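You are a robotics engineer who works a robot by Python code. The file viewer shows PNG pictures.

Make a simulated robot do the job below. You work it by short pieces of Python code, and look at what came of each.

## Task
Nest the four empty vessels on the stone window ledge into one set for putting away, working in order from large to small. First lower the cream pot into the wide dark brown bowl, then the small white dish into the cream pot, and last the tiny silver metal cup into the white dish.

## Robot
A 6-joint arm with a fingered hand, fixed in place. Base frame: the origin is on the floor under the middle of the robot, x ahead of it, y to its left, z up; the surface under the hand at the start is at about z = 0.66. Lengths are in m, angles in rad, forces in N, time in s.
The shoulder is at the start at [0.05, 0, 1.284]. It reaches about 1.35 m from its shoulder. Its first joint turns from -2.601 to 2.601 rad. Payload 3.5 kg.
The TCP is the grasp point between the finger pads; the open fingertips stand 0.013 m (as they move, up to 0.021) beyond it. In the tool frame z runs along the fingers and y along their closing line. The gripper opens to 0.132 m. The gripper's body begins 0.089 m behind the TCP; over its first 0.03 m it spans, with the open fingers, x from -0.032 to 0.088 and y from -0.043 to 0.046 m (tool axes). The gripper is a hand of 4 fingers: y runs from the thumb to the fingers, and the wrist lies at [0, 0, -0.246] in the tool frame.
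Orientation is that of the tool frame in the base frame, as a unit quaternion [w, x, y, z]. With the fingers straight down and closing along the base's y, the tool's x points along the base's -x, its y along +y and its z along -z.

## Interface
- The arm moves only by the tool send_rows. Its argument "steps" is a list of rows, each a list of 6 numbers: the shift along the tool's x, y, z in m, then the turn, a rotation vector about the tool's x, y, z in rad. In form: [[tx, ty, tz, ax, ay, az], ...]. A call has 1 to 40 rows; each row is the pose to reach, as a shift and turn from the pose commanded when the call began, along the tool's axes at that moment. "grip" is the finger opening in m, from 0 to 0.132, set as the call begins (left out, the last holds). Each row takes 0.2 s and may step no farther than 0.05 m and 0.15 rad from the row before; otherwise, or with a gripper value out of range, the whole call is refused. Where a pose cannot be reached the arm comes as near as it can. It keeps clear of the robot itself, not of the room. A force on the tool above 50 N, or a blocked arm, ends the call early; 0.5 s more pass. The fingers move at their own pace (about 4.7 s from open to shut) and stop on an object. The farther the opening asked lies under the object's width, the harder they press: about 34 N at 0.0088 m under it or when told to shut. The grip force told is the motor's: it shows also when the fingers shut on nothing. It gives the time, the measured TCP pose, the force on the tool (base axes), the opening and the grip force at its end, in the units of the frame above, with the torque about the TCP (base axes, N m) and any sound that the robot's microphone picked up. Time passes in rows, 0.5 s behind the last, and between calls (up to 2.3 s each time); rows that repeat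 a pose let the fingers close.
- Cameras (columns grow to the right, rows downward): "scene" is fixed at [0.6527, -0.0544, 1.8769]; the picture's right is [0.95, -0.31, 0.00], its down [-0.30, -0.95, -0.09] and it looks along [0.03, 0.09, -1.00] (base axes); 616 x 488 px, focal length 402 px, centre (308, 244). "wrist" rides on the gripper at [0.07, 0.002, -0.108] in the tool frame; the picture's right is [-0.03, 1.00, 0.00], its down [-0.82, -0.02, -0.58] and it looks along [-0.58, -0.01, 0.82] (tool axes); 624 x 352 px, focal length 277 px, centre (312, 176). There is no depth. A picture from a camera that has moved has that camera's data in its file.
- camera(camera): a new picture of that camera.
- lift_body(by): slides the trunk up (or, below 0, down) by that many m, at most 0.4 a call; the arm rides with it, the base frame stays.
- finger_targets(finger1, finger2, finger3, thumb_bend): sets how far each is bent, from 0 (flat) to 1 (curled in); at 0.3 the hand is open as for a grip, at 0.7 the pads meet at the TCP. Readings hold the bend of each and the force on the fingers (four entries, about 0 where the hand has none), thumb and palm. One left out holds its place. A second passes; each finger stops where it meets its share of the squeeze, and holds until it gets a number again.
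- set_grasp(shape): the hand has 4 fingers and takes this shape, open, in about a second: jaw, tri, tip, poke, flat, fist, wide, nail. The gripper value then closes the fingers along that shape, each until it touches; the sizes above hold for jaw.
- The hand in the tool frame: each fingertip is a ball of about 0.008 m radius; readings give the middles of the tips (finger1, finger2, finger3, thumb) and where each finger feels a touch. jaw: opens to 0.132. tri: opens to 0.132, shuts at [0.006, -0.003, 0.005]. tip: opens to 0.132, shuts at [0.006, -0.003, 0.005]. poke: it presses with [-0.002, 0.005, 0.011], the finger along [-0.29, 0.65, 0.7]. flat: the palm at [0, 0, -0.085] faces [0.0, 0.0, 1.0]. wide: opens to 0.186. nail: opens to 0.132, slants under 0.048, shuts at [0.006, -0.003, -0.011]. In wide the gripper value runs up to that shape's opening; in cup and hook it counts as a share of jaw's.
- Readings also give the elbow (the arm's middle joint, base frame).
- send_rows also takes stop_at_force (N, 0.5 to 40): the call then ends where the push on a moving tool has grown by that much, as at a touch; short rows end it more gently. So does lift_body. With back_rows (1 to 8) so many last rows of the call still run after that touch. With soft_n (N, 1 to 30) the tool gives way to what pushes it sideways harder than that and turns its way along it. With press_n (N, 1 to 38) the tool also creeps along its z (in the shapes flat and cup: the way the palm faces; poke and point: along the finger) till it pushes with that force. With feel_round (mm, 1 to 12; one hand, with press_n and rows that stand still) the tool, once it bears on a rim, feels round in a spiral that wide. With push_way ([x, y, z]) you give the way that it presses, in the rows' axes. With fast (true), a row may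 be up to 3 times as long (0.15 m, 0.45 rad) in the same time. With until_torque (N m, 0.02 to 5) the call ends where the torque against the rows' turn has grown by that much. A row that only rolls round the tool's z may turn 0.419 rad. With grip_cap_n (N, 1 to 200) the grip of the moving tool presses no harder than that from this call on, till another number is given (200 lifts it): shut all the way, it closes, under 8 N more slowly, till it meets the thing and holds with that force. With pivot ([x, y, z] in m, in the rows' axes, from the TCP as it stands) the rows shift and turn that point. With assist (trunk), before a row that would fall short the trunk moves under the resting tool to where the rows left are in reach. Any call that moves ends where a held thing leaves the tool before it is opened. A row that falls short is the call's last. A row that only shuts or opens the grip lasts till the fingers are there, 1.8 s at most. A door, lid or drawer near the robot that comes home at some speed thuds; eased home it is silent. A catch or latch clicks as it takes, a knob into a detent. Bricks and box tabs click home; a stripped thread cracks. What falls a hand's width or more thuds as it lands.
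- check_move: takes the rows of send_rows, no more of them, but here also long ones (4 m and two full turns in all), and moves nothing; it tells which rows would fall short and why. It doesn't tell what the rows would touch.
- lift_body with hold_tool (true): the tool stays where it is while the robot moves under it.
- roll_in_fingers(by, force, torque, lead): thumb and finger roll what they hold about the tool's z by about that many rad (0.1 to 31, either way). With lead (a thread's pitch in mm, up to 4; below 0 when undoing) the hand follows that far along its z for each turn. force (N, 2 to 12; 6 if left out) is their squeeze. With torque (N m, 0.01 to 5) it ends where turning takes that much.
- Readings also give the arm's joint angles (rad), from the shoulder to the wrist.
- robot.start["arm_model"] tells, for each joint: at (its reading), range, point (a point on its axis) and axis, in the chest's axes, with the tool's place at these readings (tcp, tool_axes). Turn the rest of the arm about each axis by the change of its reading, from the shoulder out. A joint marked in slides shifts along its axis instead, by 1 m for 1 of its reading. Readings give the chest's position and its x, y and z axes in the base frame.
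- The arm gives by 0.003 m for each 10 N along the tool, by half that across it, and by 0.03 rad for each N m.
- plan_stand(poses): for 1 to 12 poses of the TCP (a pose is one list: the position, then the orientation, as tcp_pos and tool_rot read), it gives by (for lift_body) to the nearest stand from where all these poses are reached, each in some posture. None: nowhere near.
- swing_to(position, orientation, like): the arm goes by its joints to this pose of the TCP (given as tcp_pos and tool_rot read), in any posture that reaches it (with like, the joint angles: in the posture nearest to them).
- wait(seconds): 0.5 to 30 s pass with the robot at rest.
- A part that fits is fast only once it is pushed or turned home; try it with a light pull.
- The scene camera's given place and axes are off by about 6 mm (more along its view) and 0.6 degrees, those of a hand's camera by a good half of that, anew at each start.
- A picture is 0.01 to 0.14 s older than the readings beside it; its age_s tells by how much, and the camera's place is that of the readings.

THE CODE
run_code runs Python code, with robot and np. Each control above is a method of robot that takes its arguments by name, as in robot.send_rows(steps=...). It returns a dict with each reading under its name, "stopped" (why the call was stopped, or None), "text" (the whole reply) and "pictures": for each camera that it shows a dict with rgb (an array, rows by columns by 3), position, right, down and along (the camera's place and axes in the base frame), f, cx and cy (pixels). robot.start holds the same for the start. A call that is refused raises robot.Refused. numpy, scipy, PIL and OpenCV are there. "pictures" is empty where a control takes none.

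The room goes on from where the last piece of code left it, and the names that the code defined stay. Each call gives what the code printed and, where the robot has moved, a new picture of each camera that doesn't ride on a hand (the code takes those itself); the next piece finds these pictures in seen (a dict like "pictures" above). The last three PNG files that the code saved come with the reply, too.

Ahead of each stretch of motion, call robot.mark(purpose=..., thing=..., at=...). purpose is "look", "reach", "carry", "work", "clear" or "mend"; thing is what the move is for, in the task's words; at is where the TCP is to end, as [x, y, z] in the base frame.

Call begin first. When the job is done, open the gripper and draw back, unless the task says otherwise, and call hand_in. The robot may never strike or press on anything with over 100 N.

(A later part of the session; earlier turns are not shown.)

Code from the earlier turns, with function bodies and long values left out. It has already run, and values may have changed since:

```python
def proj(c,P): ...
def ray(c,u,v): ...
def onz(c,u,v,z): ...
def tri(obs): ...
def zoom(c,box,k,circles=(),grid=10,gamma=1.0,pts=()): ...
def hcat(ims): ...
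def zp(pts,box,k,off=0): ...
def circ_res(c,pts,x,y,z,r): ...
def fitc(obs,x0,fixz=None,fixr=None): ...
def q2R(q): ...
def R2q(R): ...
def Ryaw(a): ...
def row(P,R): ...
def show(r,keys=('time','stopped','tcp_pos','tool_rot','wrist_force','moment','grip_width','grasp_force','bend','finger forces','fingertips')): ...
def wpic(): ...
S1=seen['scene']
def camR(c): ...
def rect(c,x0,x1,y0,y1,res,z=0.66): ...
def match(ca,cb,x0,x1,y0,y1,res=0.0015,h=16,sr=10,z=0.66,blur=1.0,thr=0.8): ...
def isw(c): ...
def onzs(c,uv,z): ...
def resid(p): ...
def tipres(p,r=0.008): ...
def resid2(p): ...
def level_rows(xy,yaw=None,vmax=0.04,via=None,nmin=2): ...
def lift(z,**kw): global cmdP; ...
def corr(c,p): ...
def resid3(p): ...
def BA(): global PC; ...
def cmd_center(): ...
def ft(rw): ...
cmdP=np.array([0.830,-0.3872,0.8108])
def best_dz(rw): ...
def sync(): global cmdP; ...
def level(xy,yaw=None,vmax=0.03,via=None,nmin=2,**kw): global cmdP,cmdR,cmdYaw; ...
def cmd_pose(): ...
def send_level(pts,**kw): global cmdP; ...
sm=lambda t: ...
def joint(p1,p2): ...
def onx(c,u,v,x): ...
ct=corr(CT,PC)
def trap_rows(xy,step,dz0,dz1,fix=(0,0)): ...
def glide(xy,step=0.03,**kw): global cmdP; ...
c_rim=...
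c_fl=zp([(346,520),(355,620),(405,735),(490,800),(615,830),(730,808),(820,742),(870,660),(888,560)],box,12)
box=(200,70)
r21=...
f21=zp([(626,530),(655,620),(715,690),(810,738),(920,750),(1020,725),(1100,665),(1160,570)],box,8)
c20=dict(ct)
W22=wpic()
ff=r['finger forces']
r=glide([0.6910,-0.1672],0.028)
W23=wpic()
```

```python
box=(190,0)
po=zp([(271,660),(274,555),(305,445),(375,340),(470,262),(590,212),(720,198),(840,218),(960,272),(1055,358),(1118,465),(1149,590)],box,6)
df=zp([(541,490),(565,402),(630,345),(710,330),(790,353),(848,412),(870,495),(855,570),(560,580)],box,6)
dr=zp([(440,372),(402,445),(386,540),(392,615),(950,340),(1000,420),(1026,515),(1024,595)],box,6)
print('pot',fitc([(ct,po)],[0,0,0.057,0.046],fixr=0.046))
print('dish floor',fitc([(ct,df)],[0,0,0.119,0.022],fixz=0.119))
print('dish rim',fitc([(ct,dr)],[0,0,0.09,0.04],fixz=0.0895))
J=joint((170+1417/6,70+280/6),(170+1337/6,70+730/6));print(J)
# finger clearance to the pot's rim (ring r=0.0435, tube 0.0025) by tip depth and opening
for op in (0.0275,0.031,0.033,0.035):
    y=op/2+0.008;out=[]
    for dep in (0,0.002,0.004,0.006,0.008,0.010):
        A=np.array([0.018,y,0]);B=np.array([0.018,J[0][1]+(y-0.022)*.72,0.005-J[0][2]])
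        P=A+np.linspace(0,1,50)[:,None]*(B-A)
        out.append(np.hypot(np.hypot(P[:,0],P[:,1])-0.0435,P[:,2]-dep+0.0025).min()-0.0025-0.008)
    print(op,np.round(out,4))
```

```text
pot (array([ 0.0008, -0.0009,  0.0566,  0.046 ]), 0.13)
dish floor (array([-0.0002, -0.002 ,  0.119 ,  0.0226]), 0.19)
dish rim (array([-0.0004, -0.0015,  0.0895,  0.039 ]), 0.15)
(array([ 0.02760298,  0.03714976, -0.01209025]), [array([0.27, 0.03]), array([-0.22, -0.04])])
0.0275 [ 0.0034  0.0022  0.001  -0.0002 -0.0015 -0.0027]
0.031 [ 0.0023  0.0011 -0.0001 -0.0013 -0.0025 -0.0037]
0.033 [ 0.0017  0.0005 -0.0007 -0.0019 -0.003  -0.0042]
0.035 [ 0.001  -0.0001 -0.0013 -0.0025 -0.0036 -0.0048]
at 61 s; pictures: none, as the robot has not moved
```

```python
r=level([cmdP[0],cmdP[1]-0.0014],nmin=2)
cmdP[2]=0.8085
r=lift(0.757);R24=r
W24=wpic()
zoom(W24,(180,30,440,250),6,grid=20,gamma=.8).save('w.png')
```

```text
dz -0.0005000000000000056 -0.003 0.002
time: 61.4
tcp_pos: [0.6911, -0.1676, 0.8074]
tool_rot: [0.0, -0.001, 1.0, 0.0]
wrist_force: [-0.1, 0.4, -0.1]
moment: [0.01, -0.01, -0.01]
grip_width: 0.0275
grasp_force: 1.8
shape: jaw
bend: [0.62, 0.61, 0.61, 0.62]
finger forces: [1.5, 1.7, 1.8, 0.0, 1.5, 0.0]
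fingertips: [[0.0174, 0.0221, 0.0052], [-0.0185, 0.0226, 0.0055], [-0.0179, -0.0218, 0.005], [0.0188, -0.0216, 0.0046]]
touch: [[0.0147, 0.0173, 0.0056], [-0.0139, 0.0172, 0.0053], [-0.0146, -0.0171, 0.0041], [0.0144, -0.0169, 0.0048]]
joint angles: [0.257, 0.0, 0.091, 0.091, 0.0, -1.571, -1.827]
elbow: [0.5947, -0.1412, 1.0556]
joints allow a turn about the tool's z of: [4.712, -1.047]
trunk travel left (down, up): [-0.719, 0.251]
chest position: [0.0004, 0.0003, 1.0548]
chest axes: [[1.0, 0.0, 0.0], [0.0, 1.0, 0.0], [0.0, 0.0, 1.0]]
time: 62.5
tcp_pos: [0.6908, -0.1689, 0.7568]
tool_rot: [0.0, -0.001, 1.0, 0.0]
wrist_force: [1.3, 0.6, 0.7]
moment: [0.01, 0.0, -0.01]
grip_width: 0.0275
grasp_force: 2.0
shape: jaw
bend: [0.62, 0.61, 0.61, 0.62]
finger forces: [1.7, 1.7, 1.7, 0.0, 1.5, 0.1]
fingertips: [[0.0174, 0.0221, 0.0052], [-0.0185, 0.0226, 0.0055], [-0.0179, -0.0218, 0.005], [0.0188, -0.0216, 0.0046]]
touch: [[0.0159, 0.0172, 0.0048], [-0.014, 0.0173, 0.0051], [-0.0152, -0.0174, 0.0054], [0.0139, -0.0168, 0.0055]]
joint angles: [0.257, 0.0, 0.091, 0.091, 0.0, -1.571, -1.827]
elbow: [0.5921, -0.1443, 1.0039]
trunk travel left (down, up): [-0.668, 0.302]
chest position: [-0.0009, -0.0008, 1.0028]
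chest axes: [[1.0, 0.0, 0.0], [0.0, 1.0, 0.0], [0.0, 0.0, 1.0]]
at 63 s; pictures: scene, w.png
```

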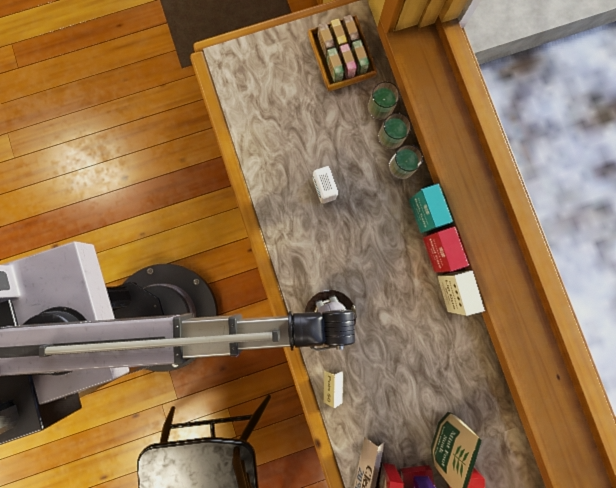

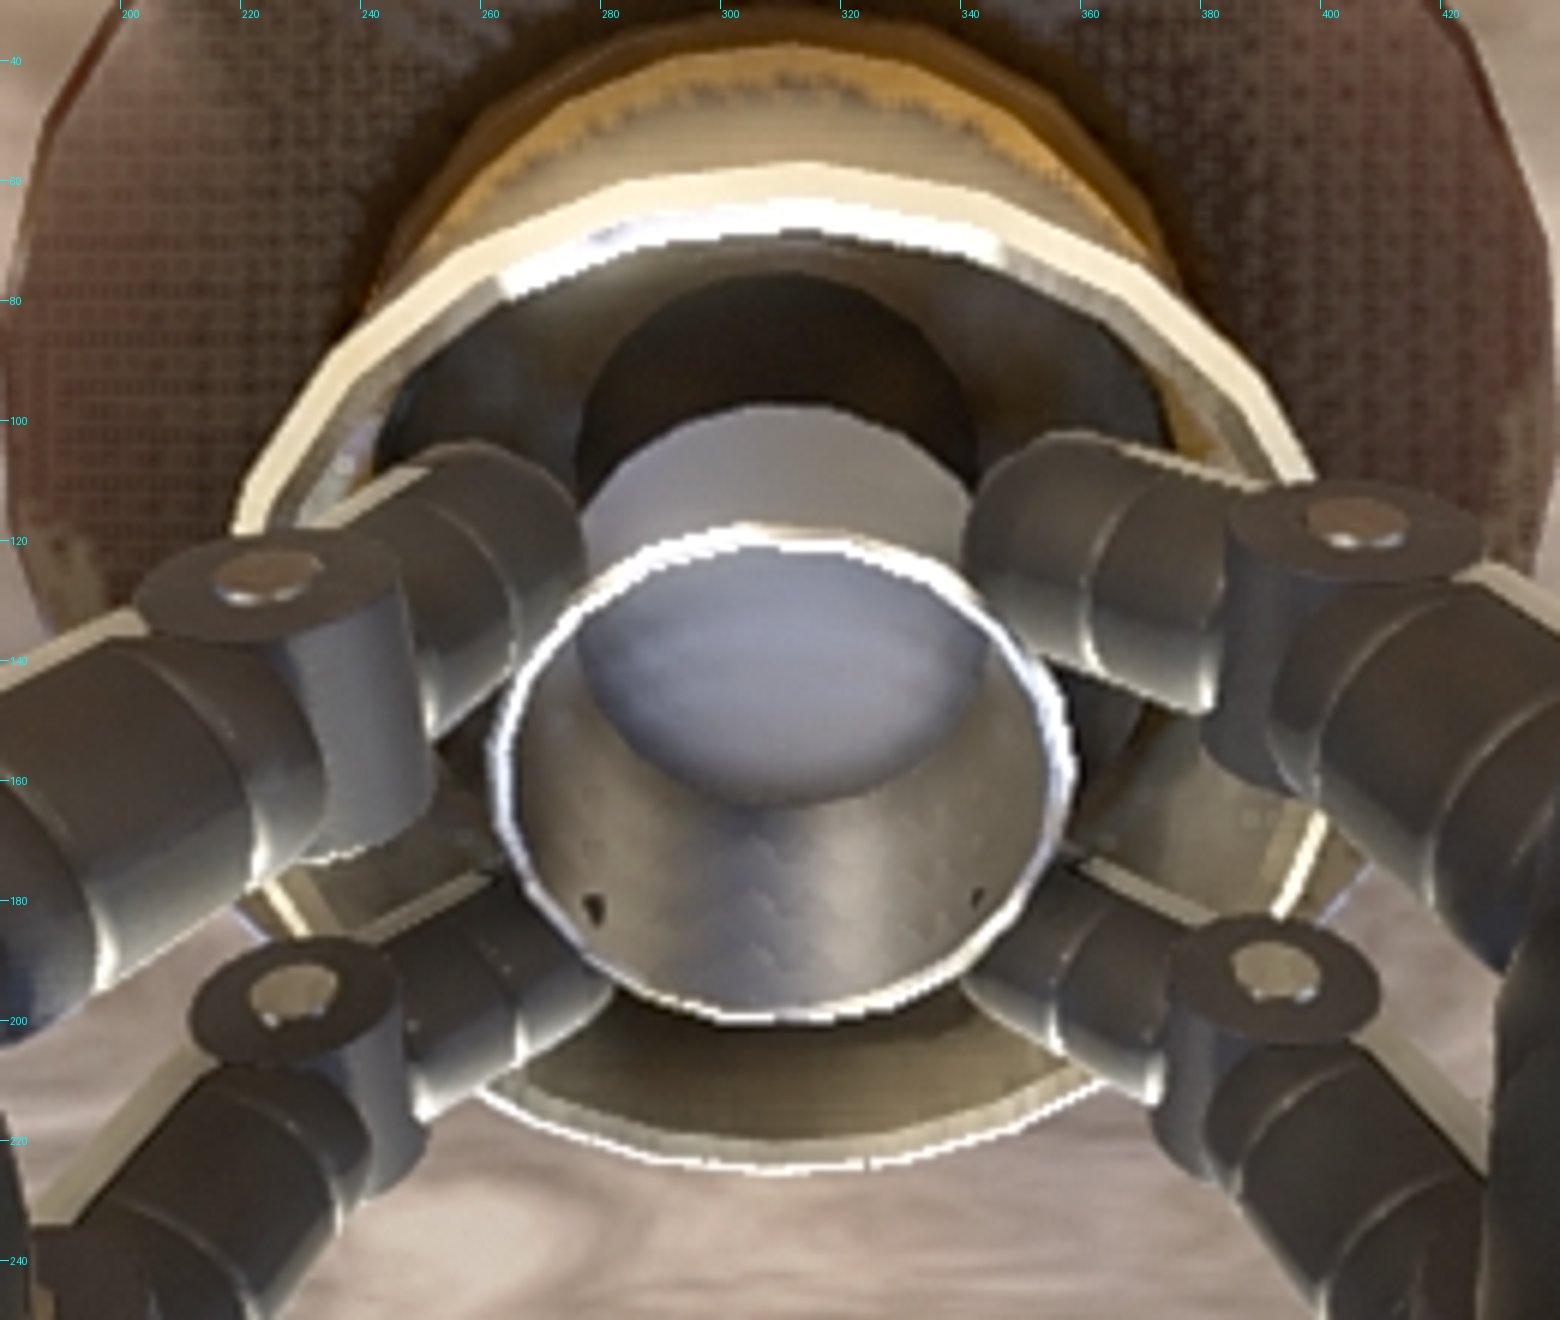

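```python
robot.mark(purpose='clear',thing='tiny silver metal cup',at=[0.691,-0.168,0.92])
r=robot.send_rows(steps=[[0]*6,[0]*6],grip=0.0345);show(r)
W25=wpic()
zoom(W25,(180,30,440,250),6,grid=20,gamma=.6).save('w.png')
```

```text
time: 63.7
tcp_pos: [0.6908, -0.1688, 0.7569]
tool_rot: [0.0, -0.001, 1.0, 0.0]
wrist_force: [-0.3, -0.9, 0.4]
mean force: [-0.08, -0.14, -0.23]
moment: [0.02, 0.01, 0.04]
grip_width: 0.0324
grasp_force: 0.1
shape: jaw
bend: [0.6, 0.59, 0.6, 0.6]
finger forces: [0.0, 0.0, 0.3, 0.0, 0.0, 0.0]
fingertips: [[0.018, 0.0247, 0.0055], [-0.0179, 0.0246, 0.0058], [-0.0183, -0.0253, 0.0068], [0.0192, -0.0251, 0.0056]]
joint angles: [0.257, 0.0, 0.091, 0.091, 0.0, -1.571, -1.827]
elbow: [0.5941, -0.1412, 1.0033]
joints allow a turn about the tool's z of: [4.712, -1.047]
trunk travel left (down, up): [-0.668, 0.302]
chest position: [-0.0009, -0.0008, 1.0028]
chest axes: [[1.0, 0.0, 0.0], [0.0, 1.0, 0.0], [0.0, 0.0, 1.0]]
at 64 s; pictures: scene, w.png
```

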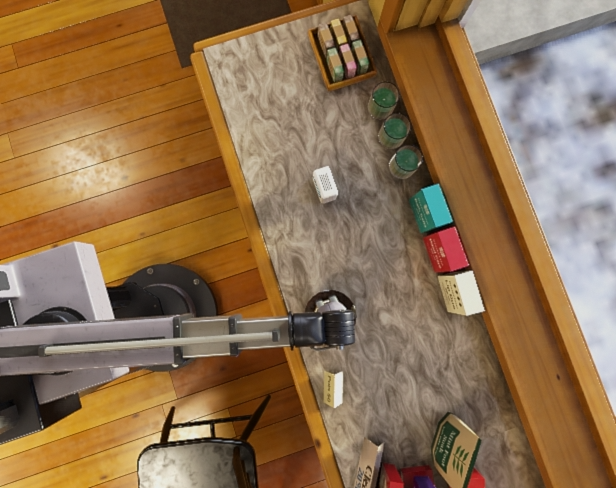

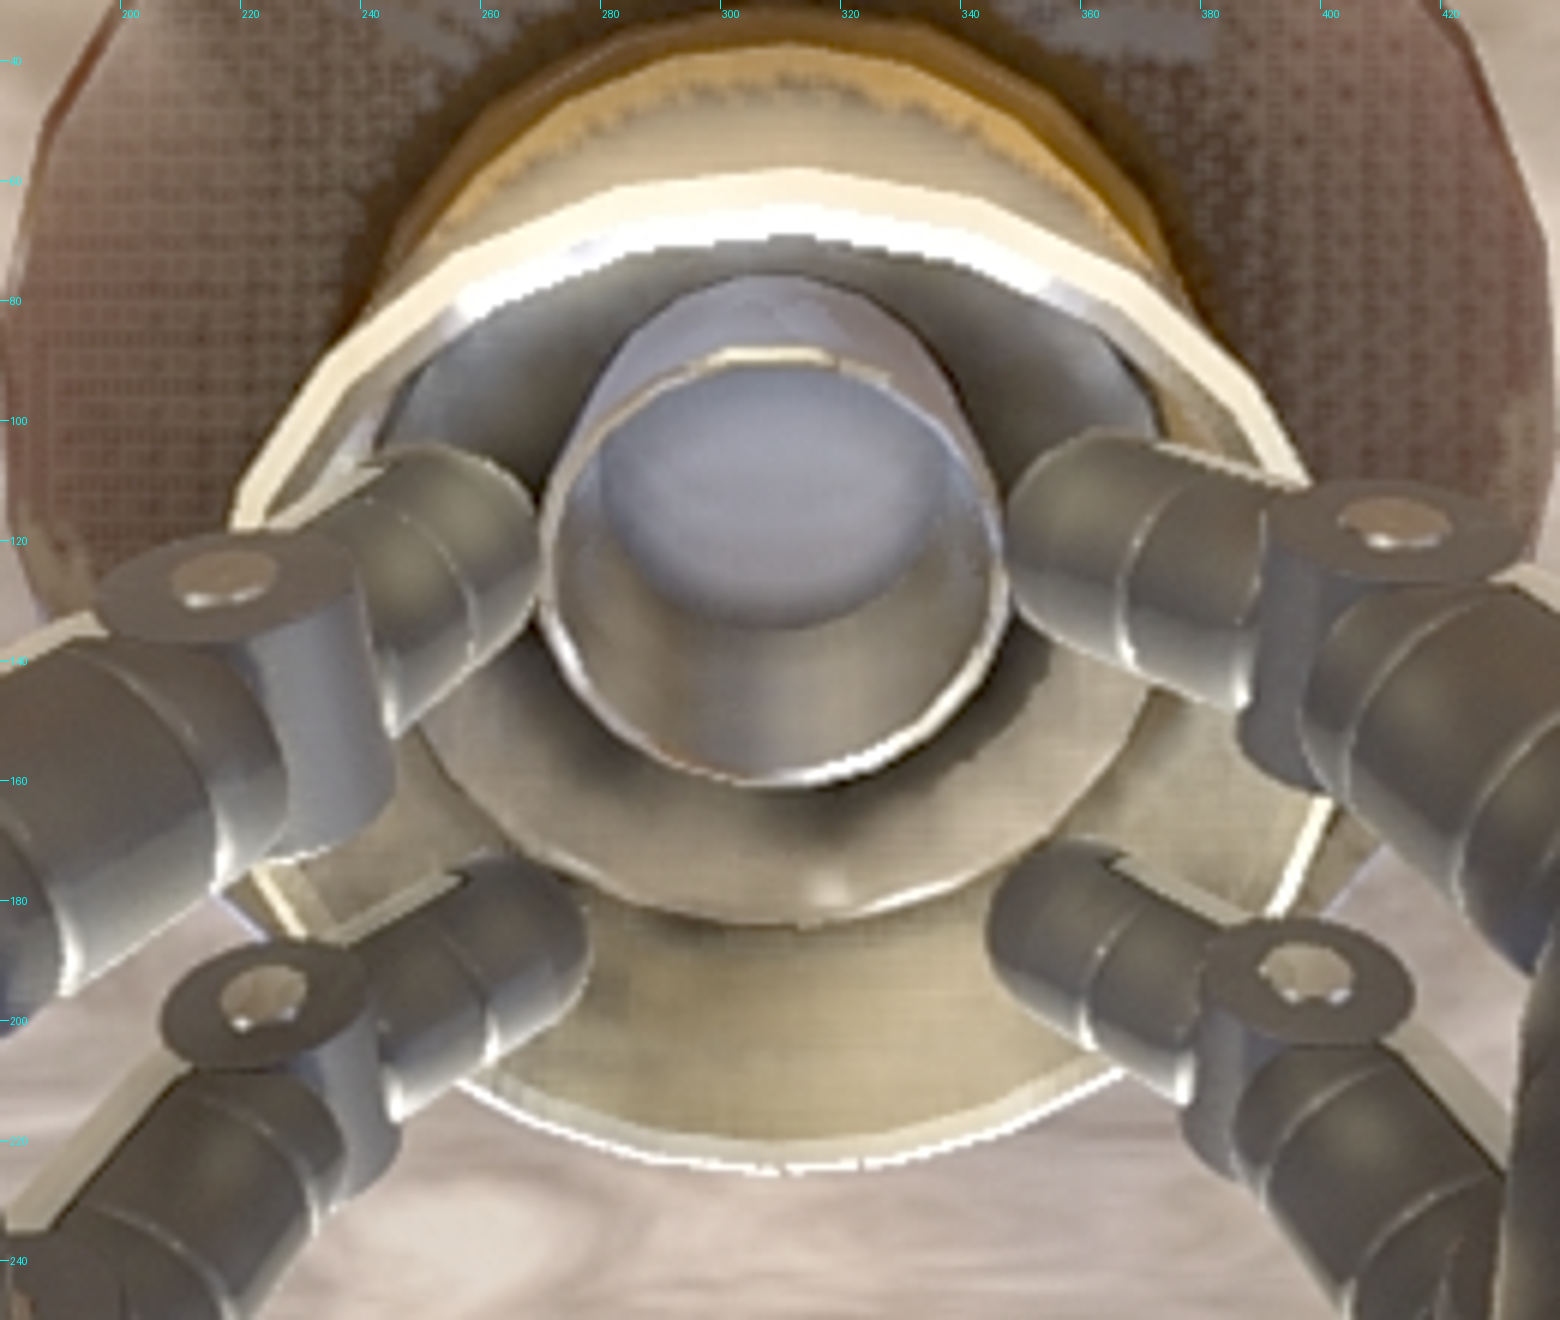

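```python
robot.mark(purpose='clear',thing='tiny silver metal cup',at=[0.57,-0.137,0.90])
r=lift(0.90)
W26=wpic()
r=glide([0.57,-0.137],0.011,grip=0.132,grip_cap_n=200)
Sf=robot.camera(camera='scene')['pictures']['scene']
hcat([zoom(W26,(220,0,400,160),5,grid=20,gamma=.8),zoom(Sf,(290,275,370,355),10,gamma=.8,circles=[])]).save('a.png')
hcat([zoom(S1,(190,0,520,488),2,grid=0),zoom(Sf,(190,0,520,488),2,grid=0)]).save('b.png')
```

```text
time: 65.9
tcp_pos: [0.6907, -0.1669, 0.8998]
tool_rot: [0.0, -0.001, 1.0, 0.0]
wrist_force: [0.2, 0.4, 0.3]
moment: [-0.02, 0.01, 0.02]
grip_width: 0.0326
grasp_force: 0.0
shape: jaw
bend: [0.6, 0.59, 0.6, 0.6]
finger forces: [0.0, 0.0, 0.1, 0.1, 0.0, 0.1]
fingertips: [[0.018, 0.0247, 0.0055], [-0.0179, 0.0246, 0.0058], [-0.0183, -0.0253, 0.0068], [0.0192, -0.0251, 0.0056]]
joint angles: [0.257, 0.0, 0.091, 0.091, 0.0, -1.571, -1.827]
elbow: [0.5929, -0.1427, 1.1443]
trunk travel left (down, up): [-0.811, 0.159]
chest position: [0.0007, -0.0009, 1.1454]
chest axes: [[1.0, 0.0, 0.0], [0.0, 1.0, 0.0], [0.0, 0.0, 1.0]]
dz [-0.0015 -0.001  -0.0005  0.      0.0005  0.001   0.0015  0.002 ]
time: 69.3
tcp_pos: [0.5697, -0.137, 0.8995]
tool_rot: [0.0, -0.001, 1.0, 0.0]
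wrist_force: [-0.5, -0.3, 1.0]
moment: [-0.04, 0.02, -0.04]
grip_width: 0.131
grasp_force: 0.0
shape: jaw
bend: [0.29, 0.3, 0.3, 0.31]
finger forces: [0.1, 0.0, 0.0, 0.1, 0.0, 0.1]
fingertips: [[0.0185, 0.0754, 0.0047], [-0.0183, 0.074, 0.0051], [-0.0179, -0.0741, 0.0045], [0.0192, -0.0745, 0.0061]]
joint angles: [0.258, 0.0, 0.028, 0.028, 0.0, -1.571, -1.829]
elbow: [0.473, -0.111, 1.1444]
joints allow a turn about the tool's z of: [4.712, -1.047]
trunk travel left (down, up): [-0.811, 0.159]
chest position: [0.0007, -0.0009, 1.1454]
chest axes: [[1.0, 0.0, 0.0], [0.0, 1.0, 0.0], [0.0, 0.0, 1.0]]
(array([ 0.57 , -0.137,  0.899]), array([-1.e+00,  0.e+00,  7.e-04]), array([0., 1., 0.]))
at 69 s; pictures: scene, a.png, b.png
```

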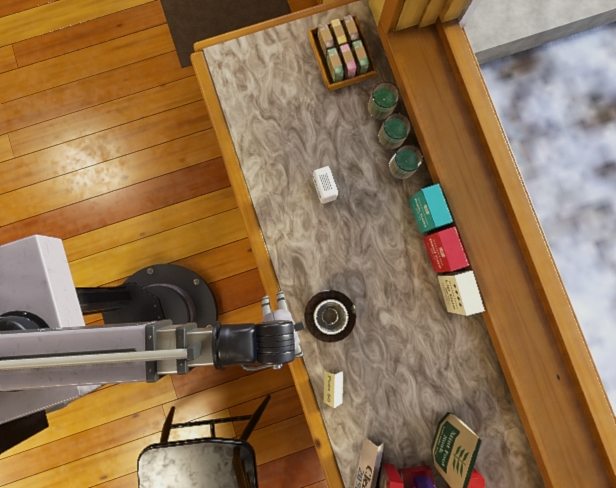

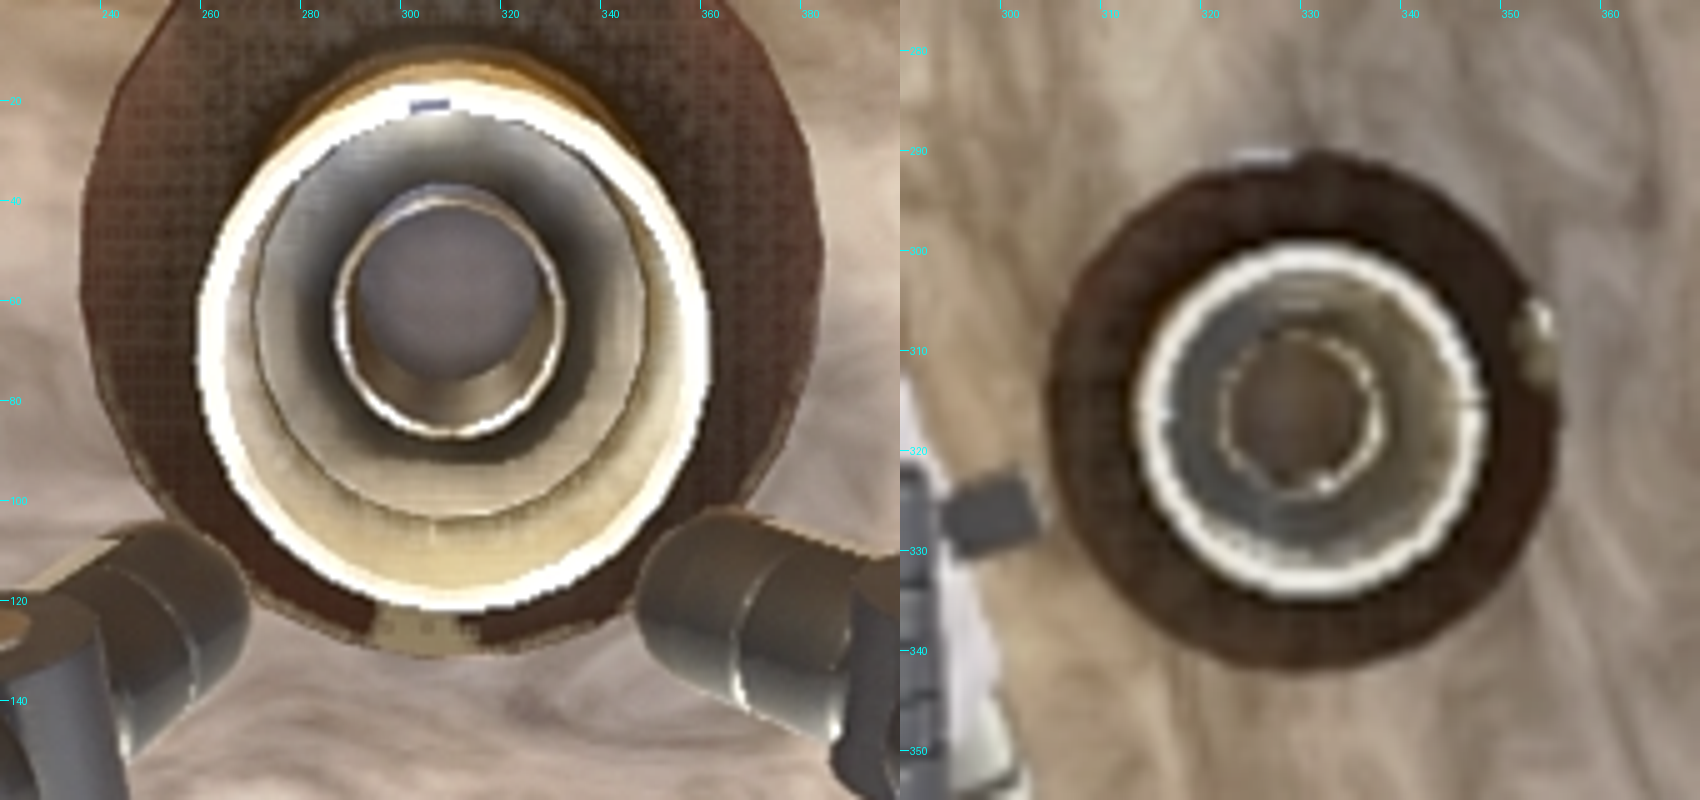

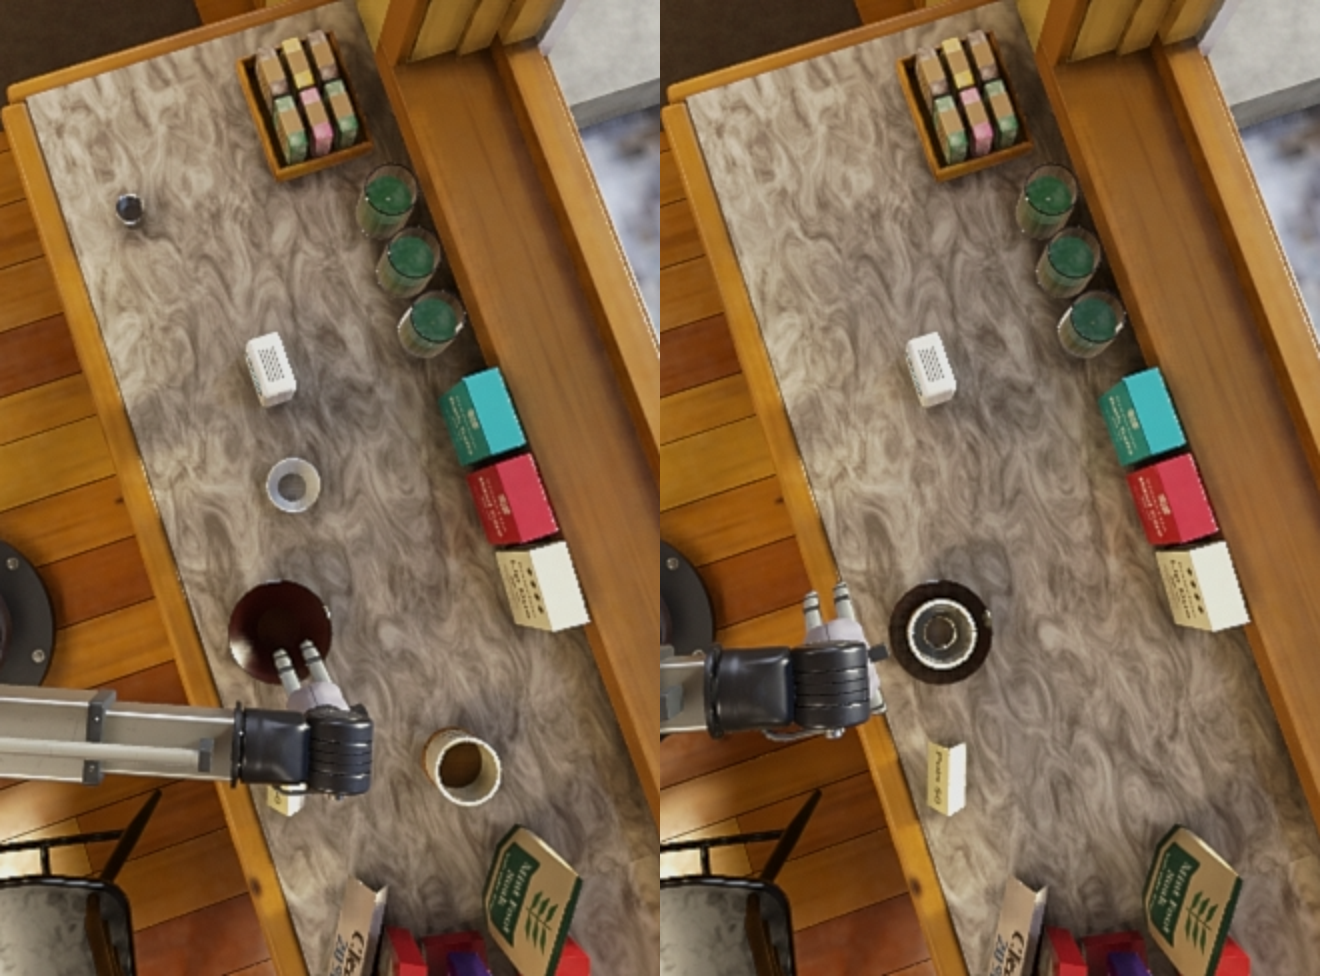

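Request:
hand_in()

```text
Handed in.
```

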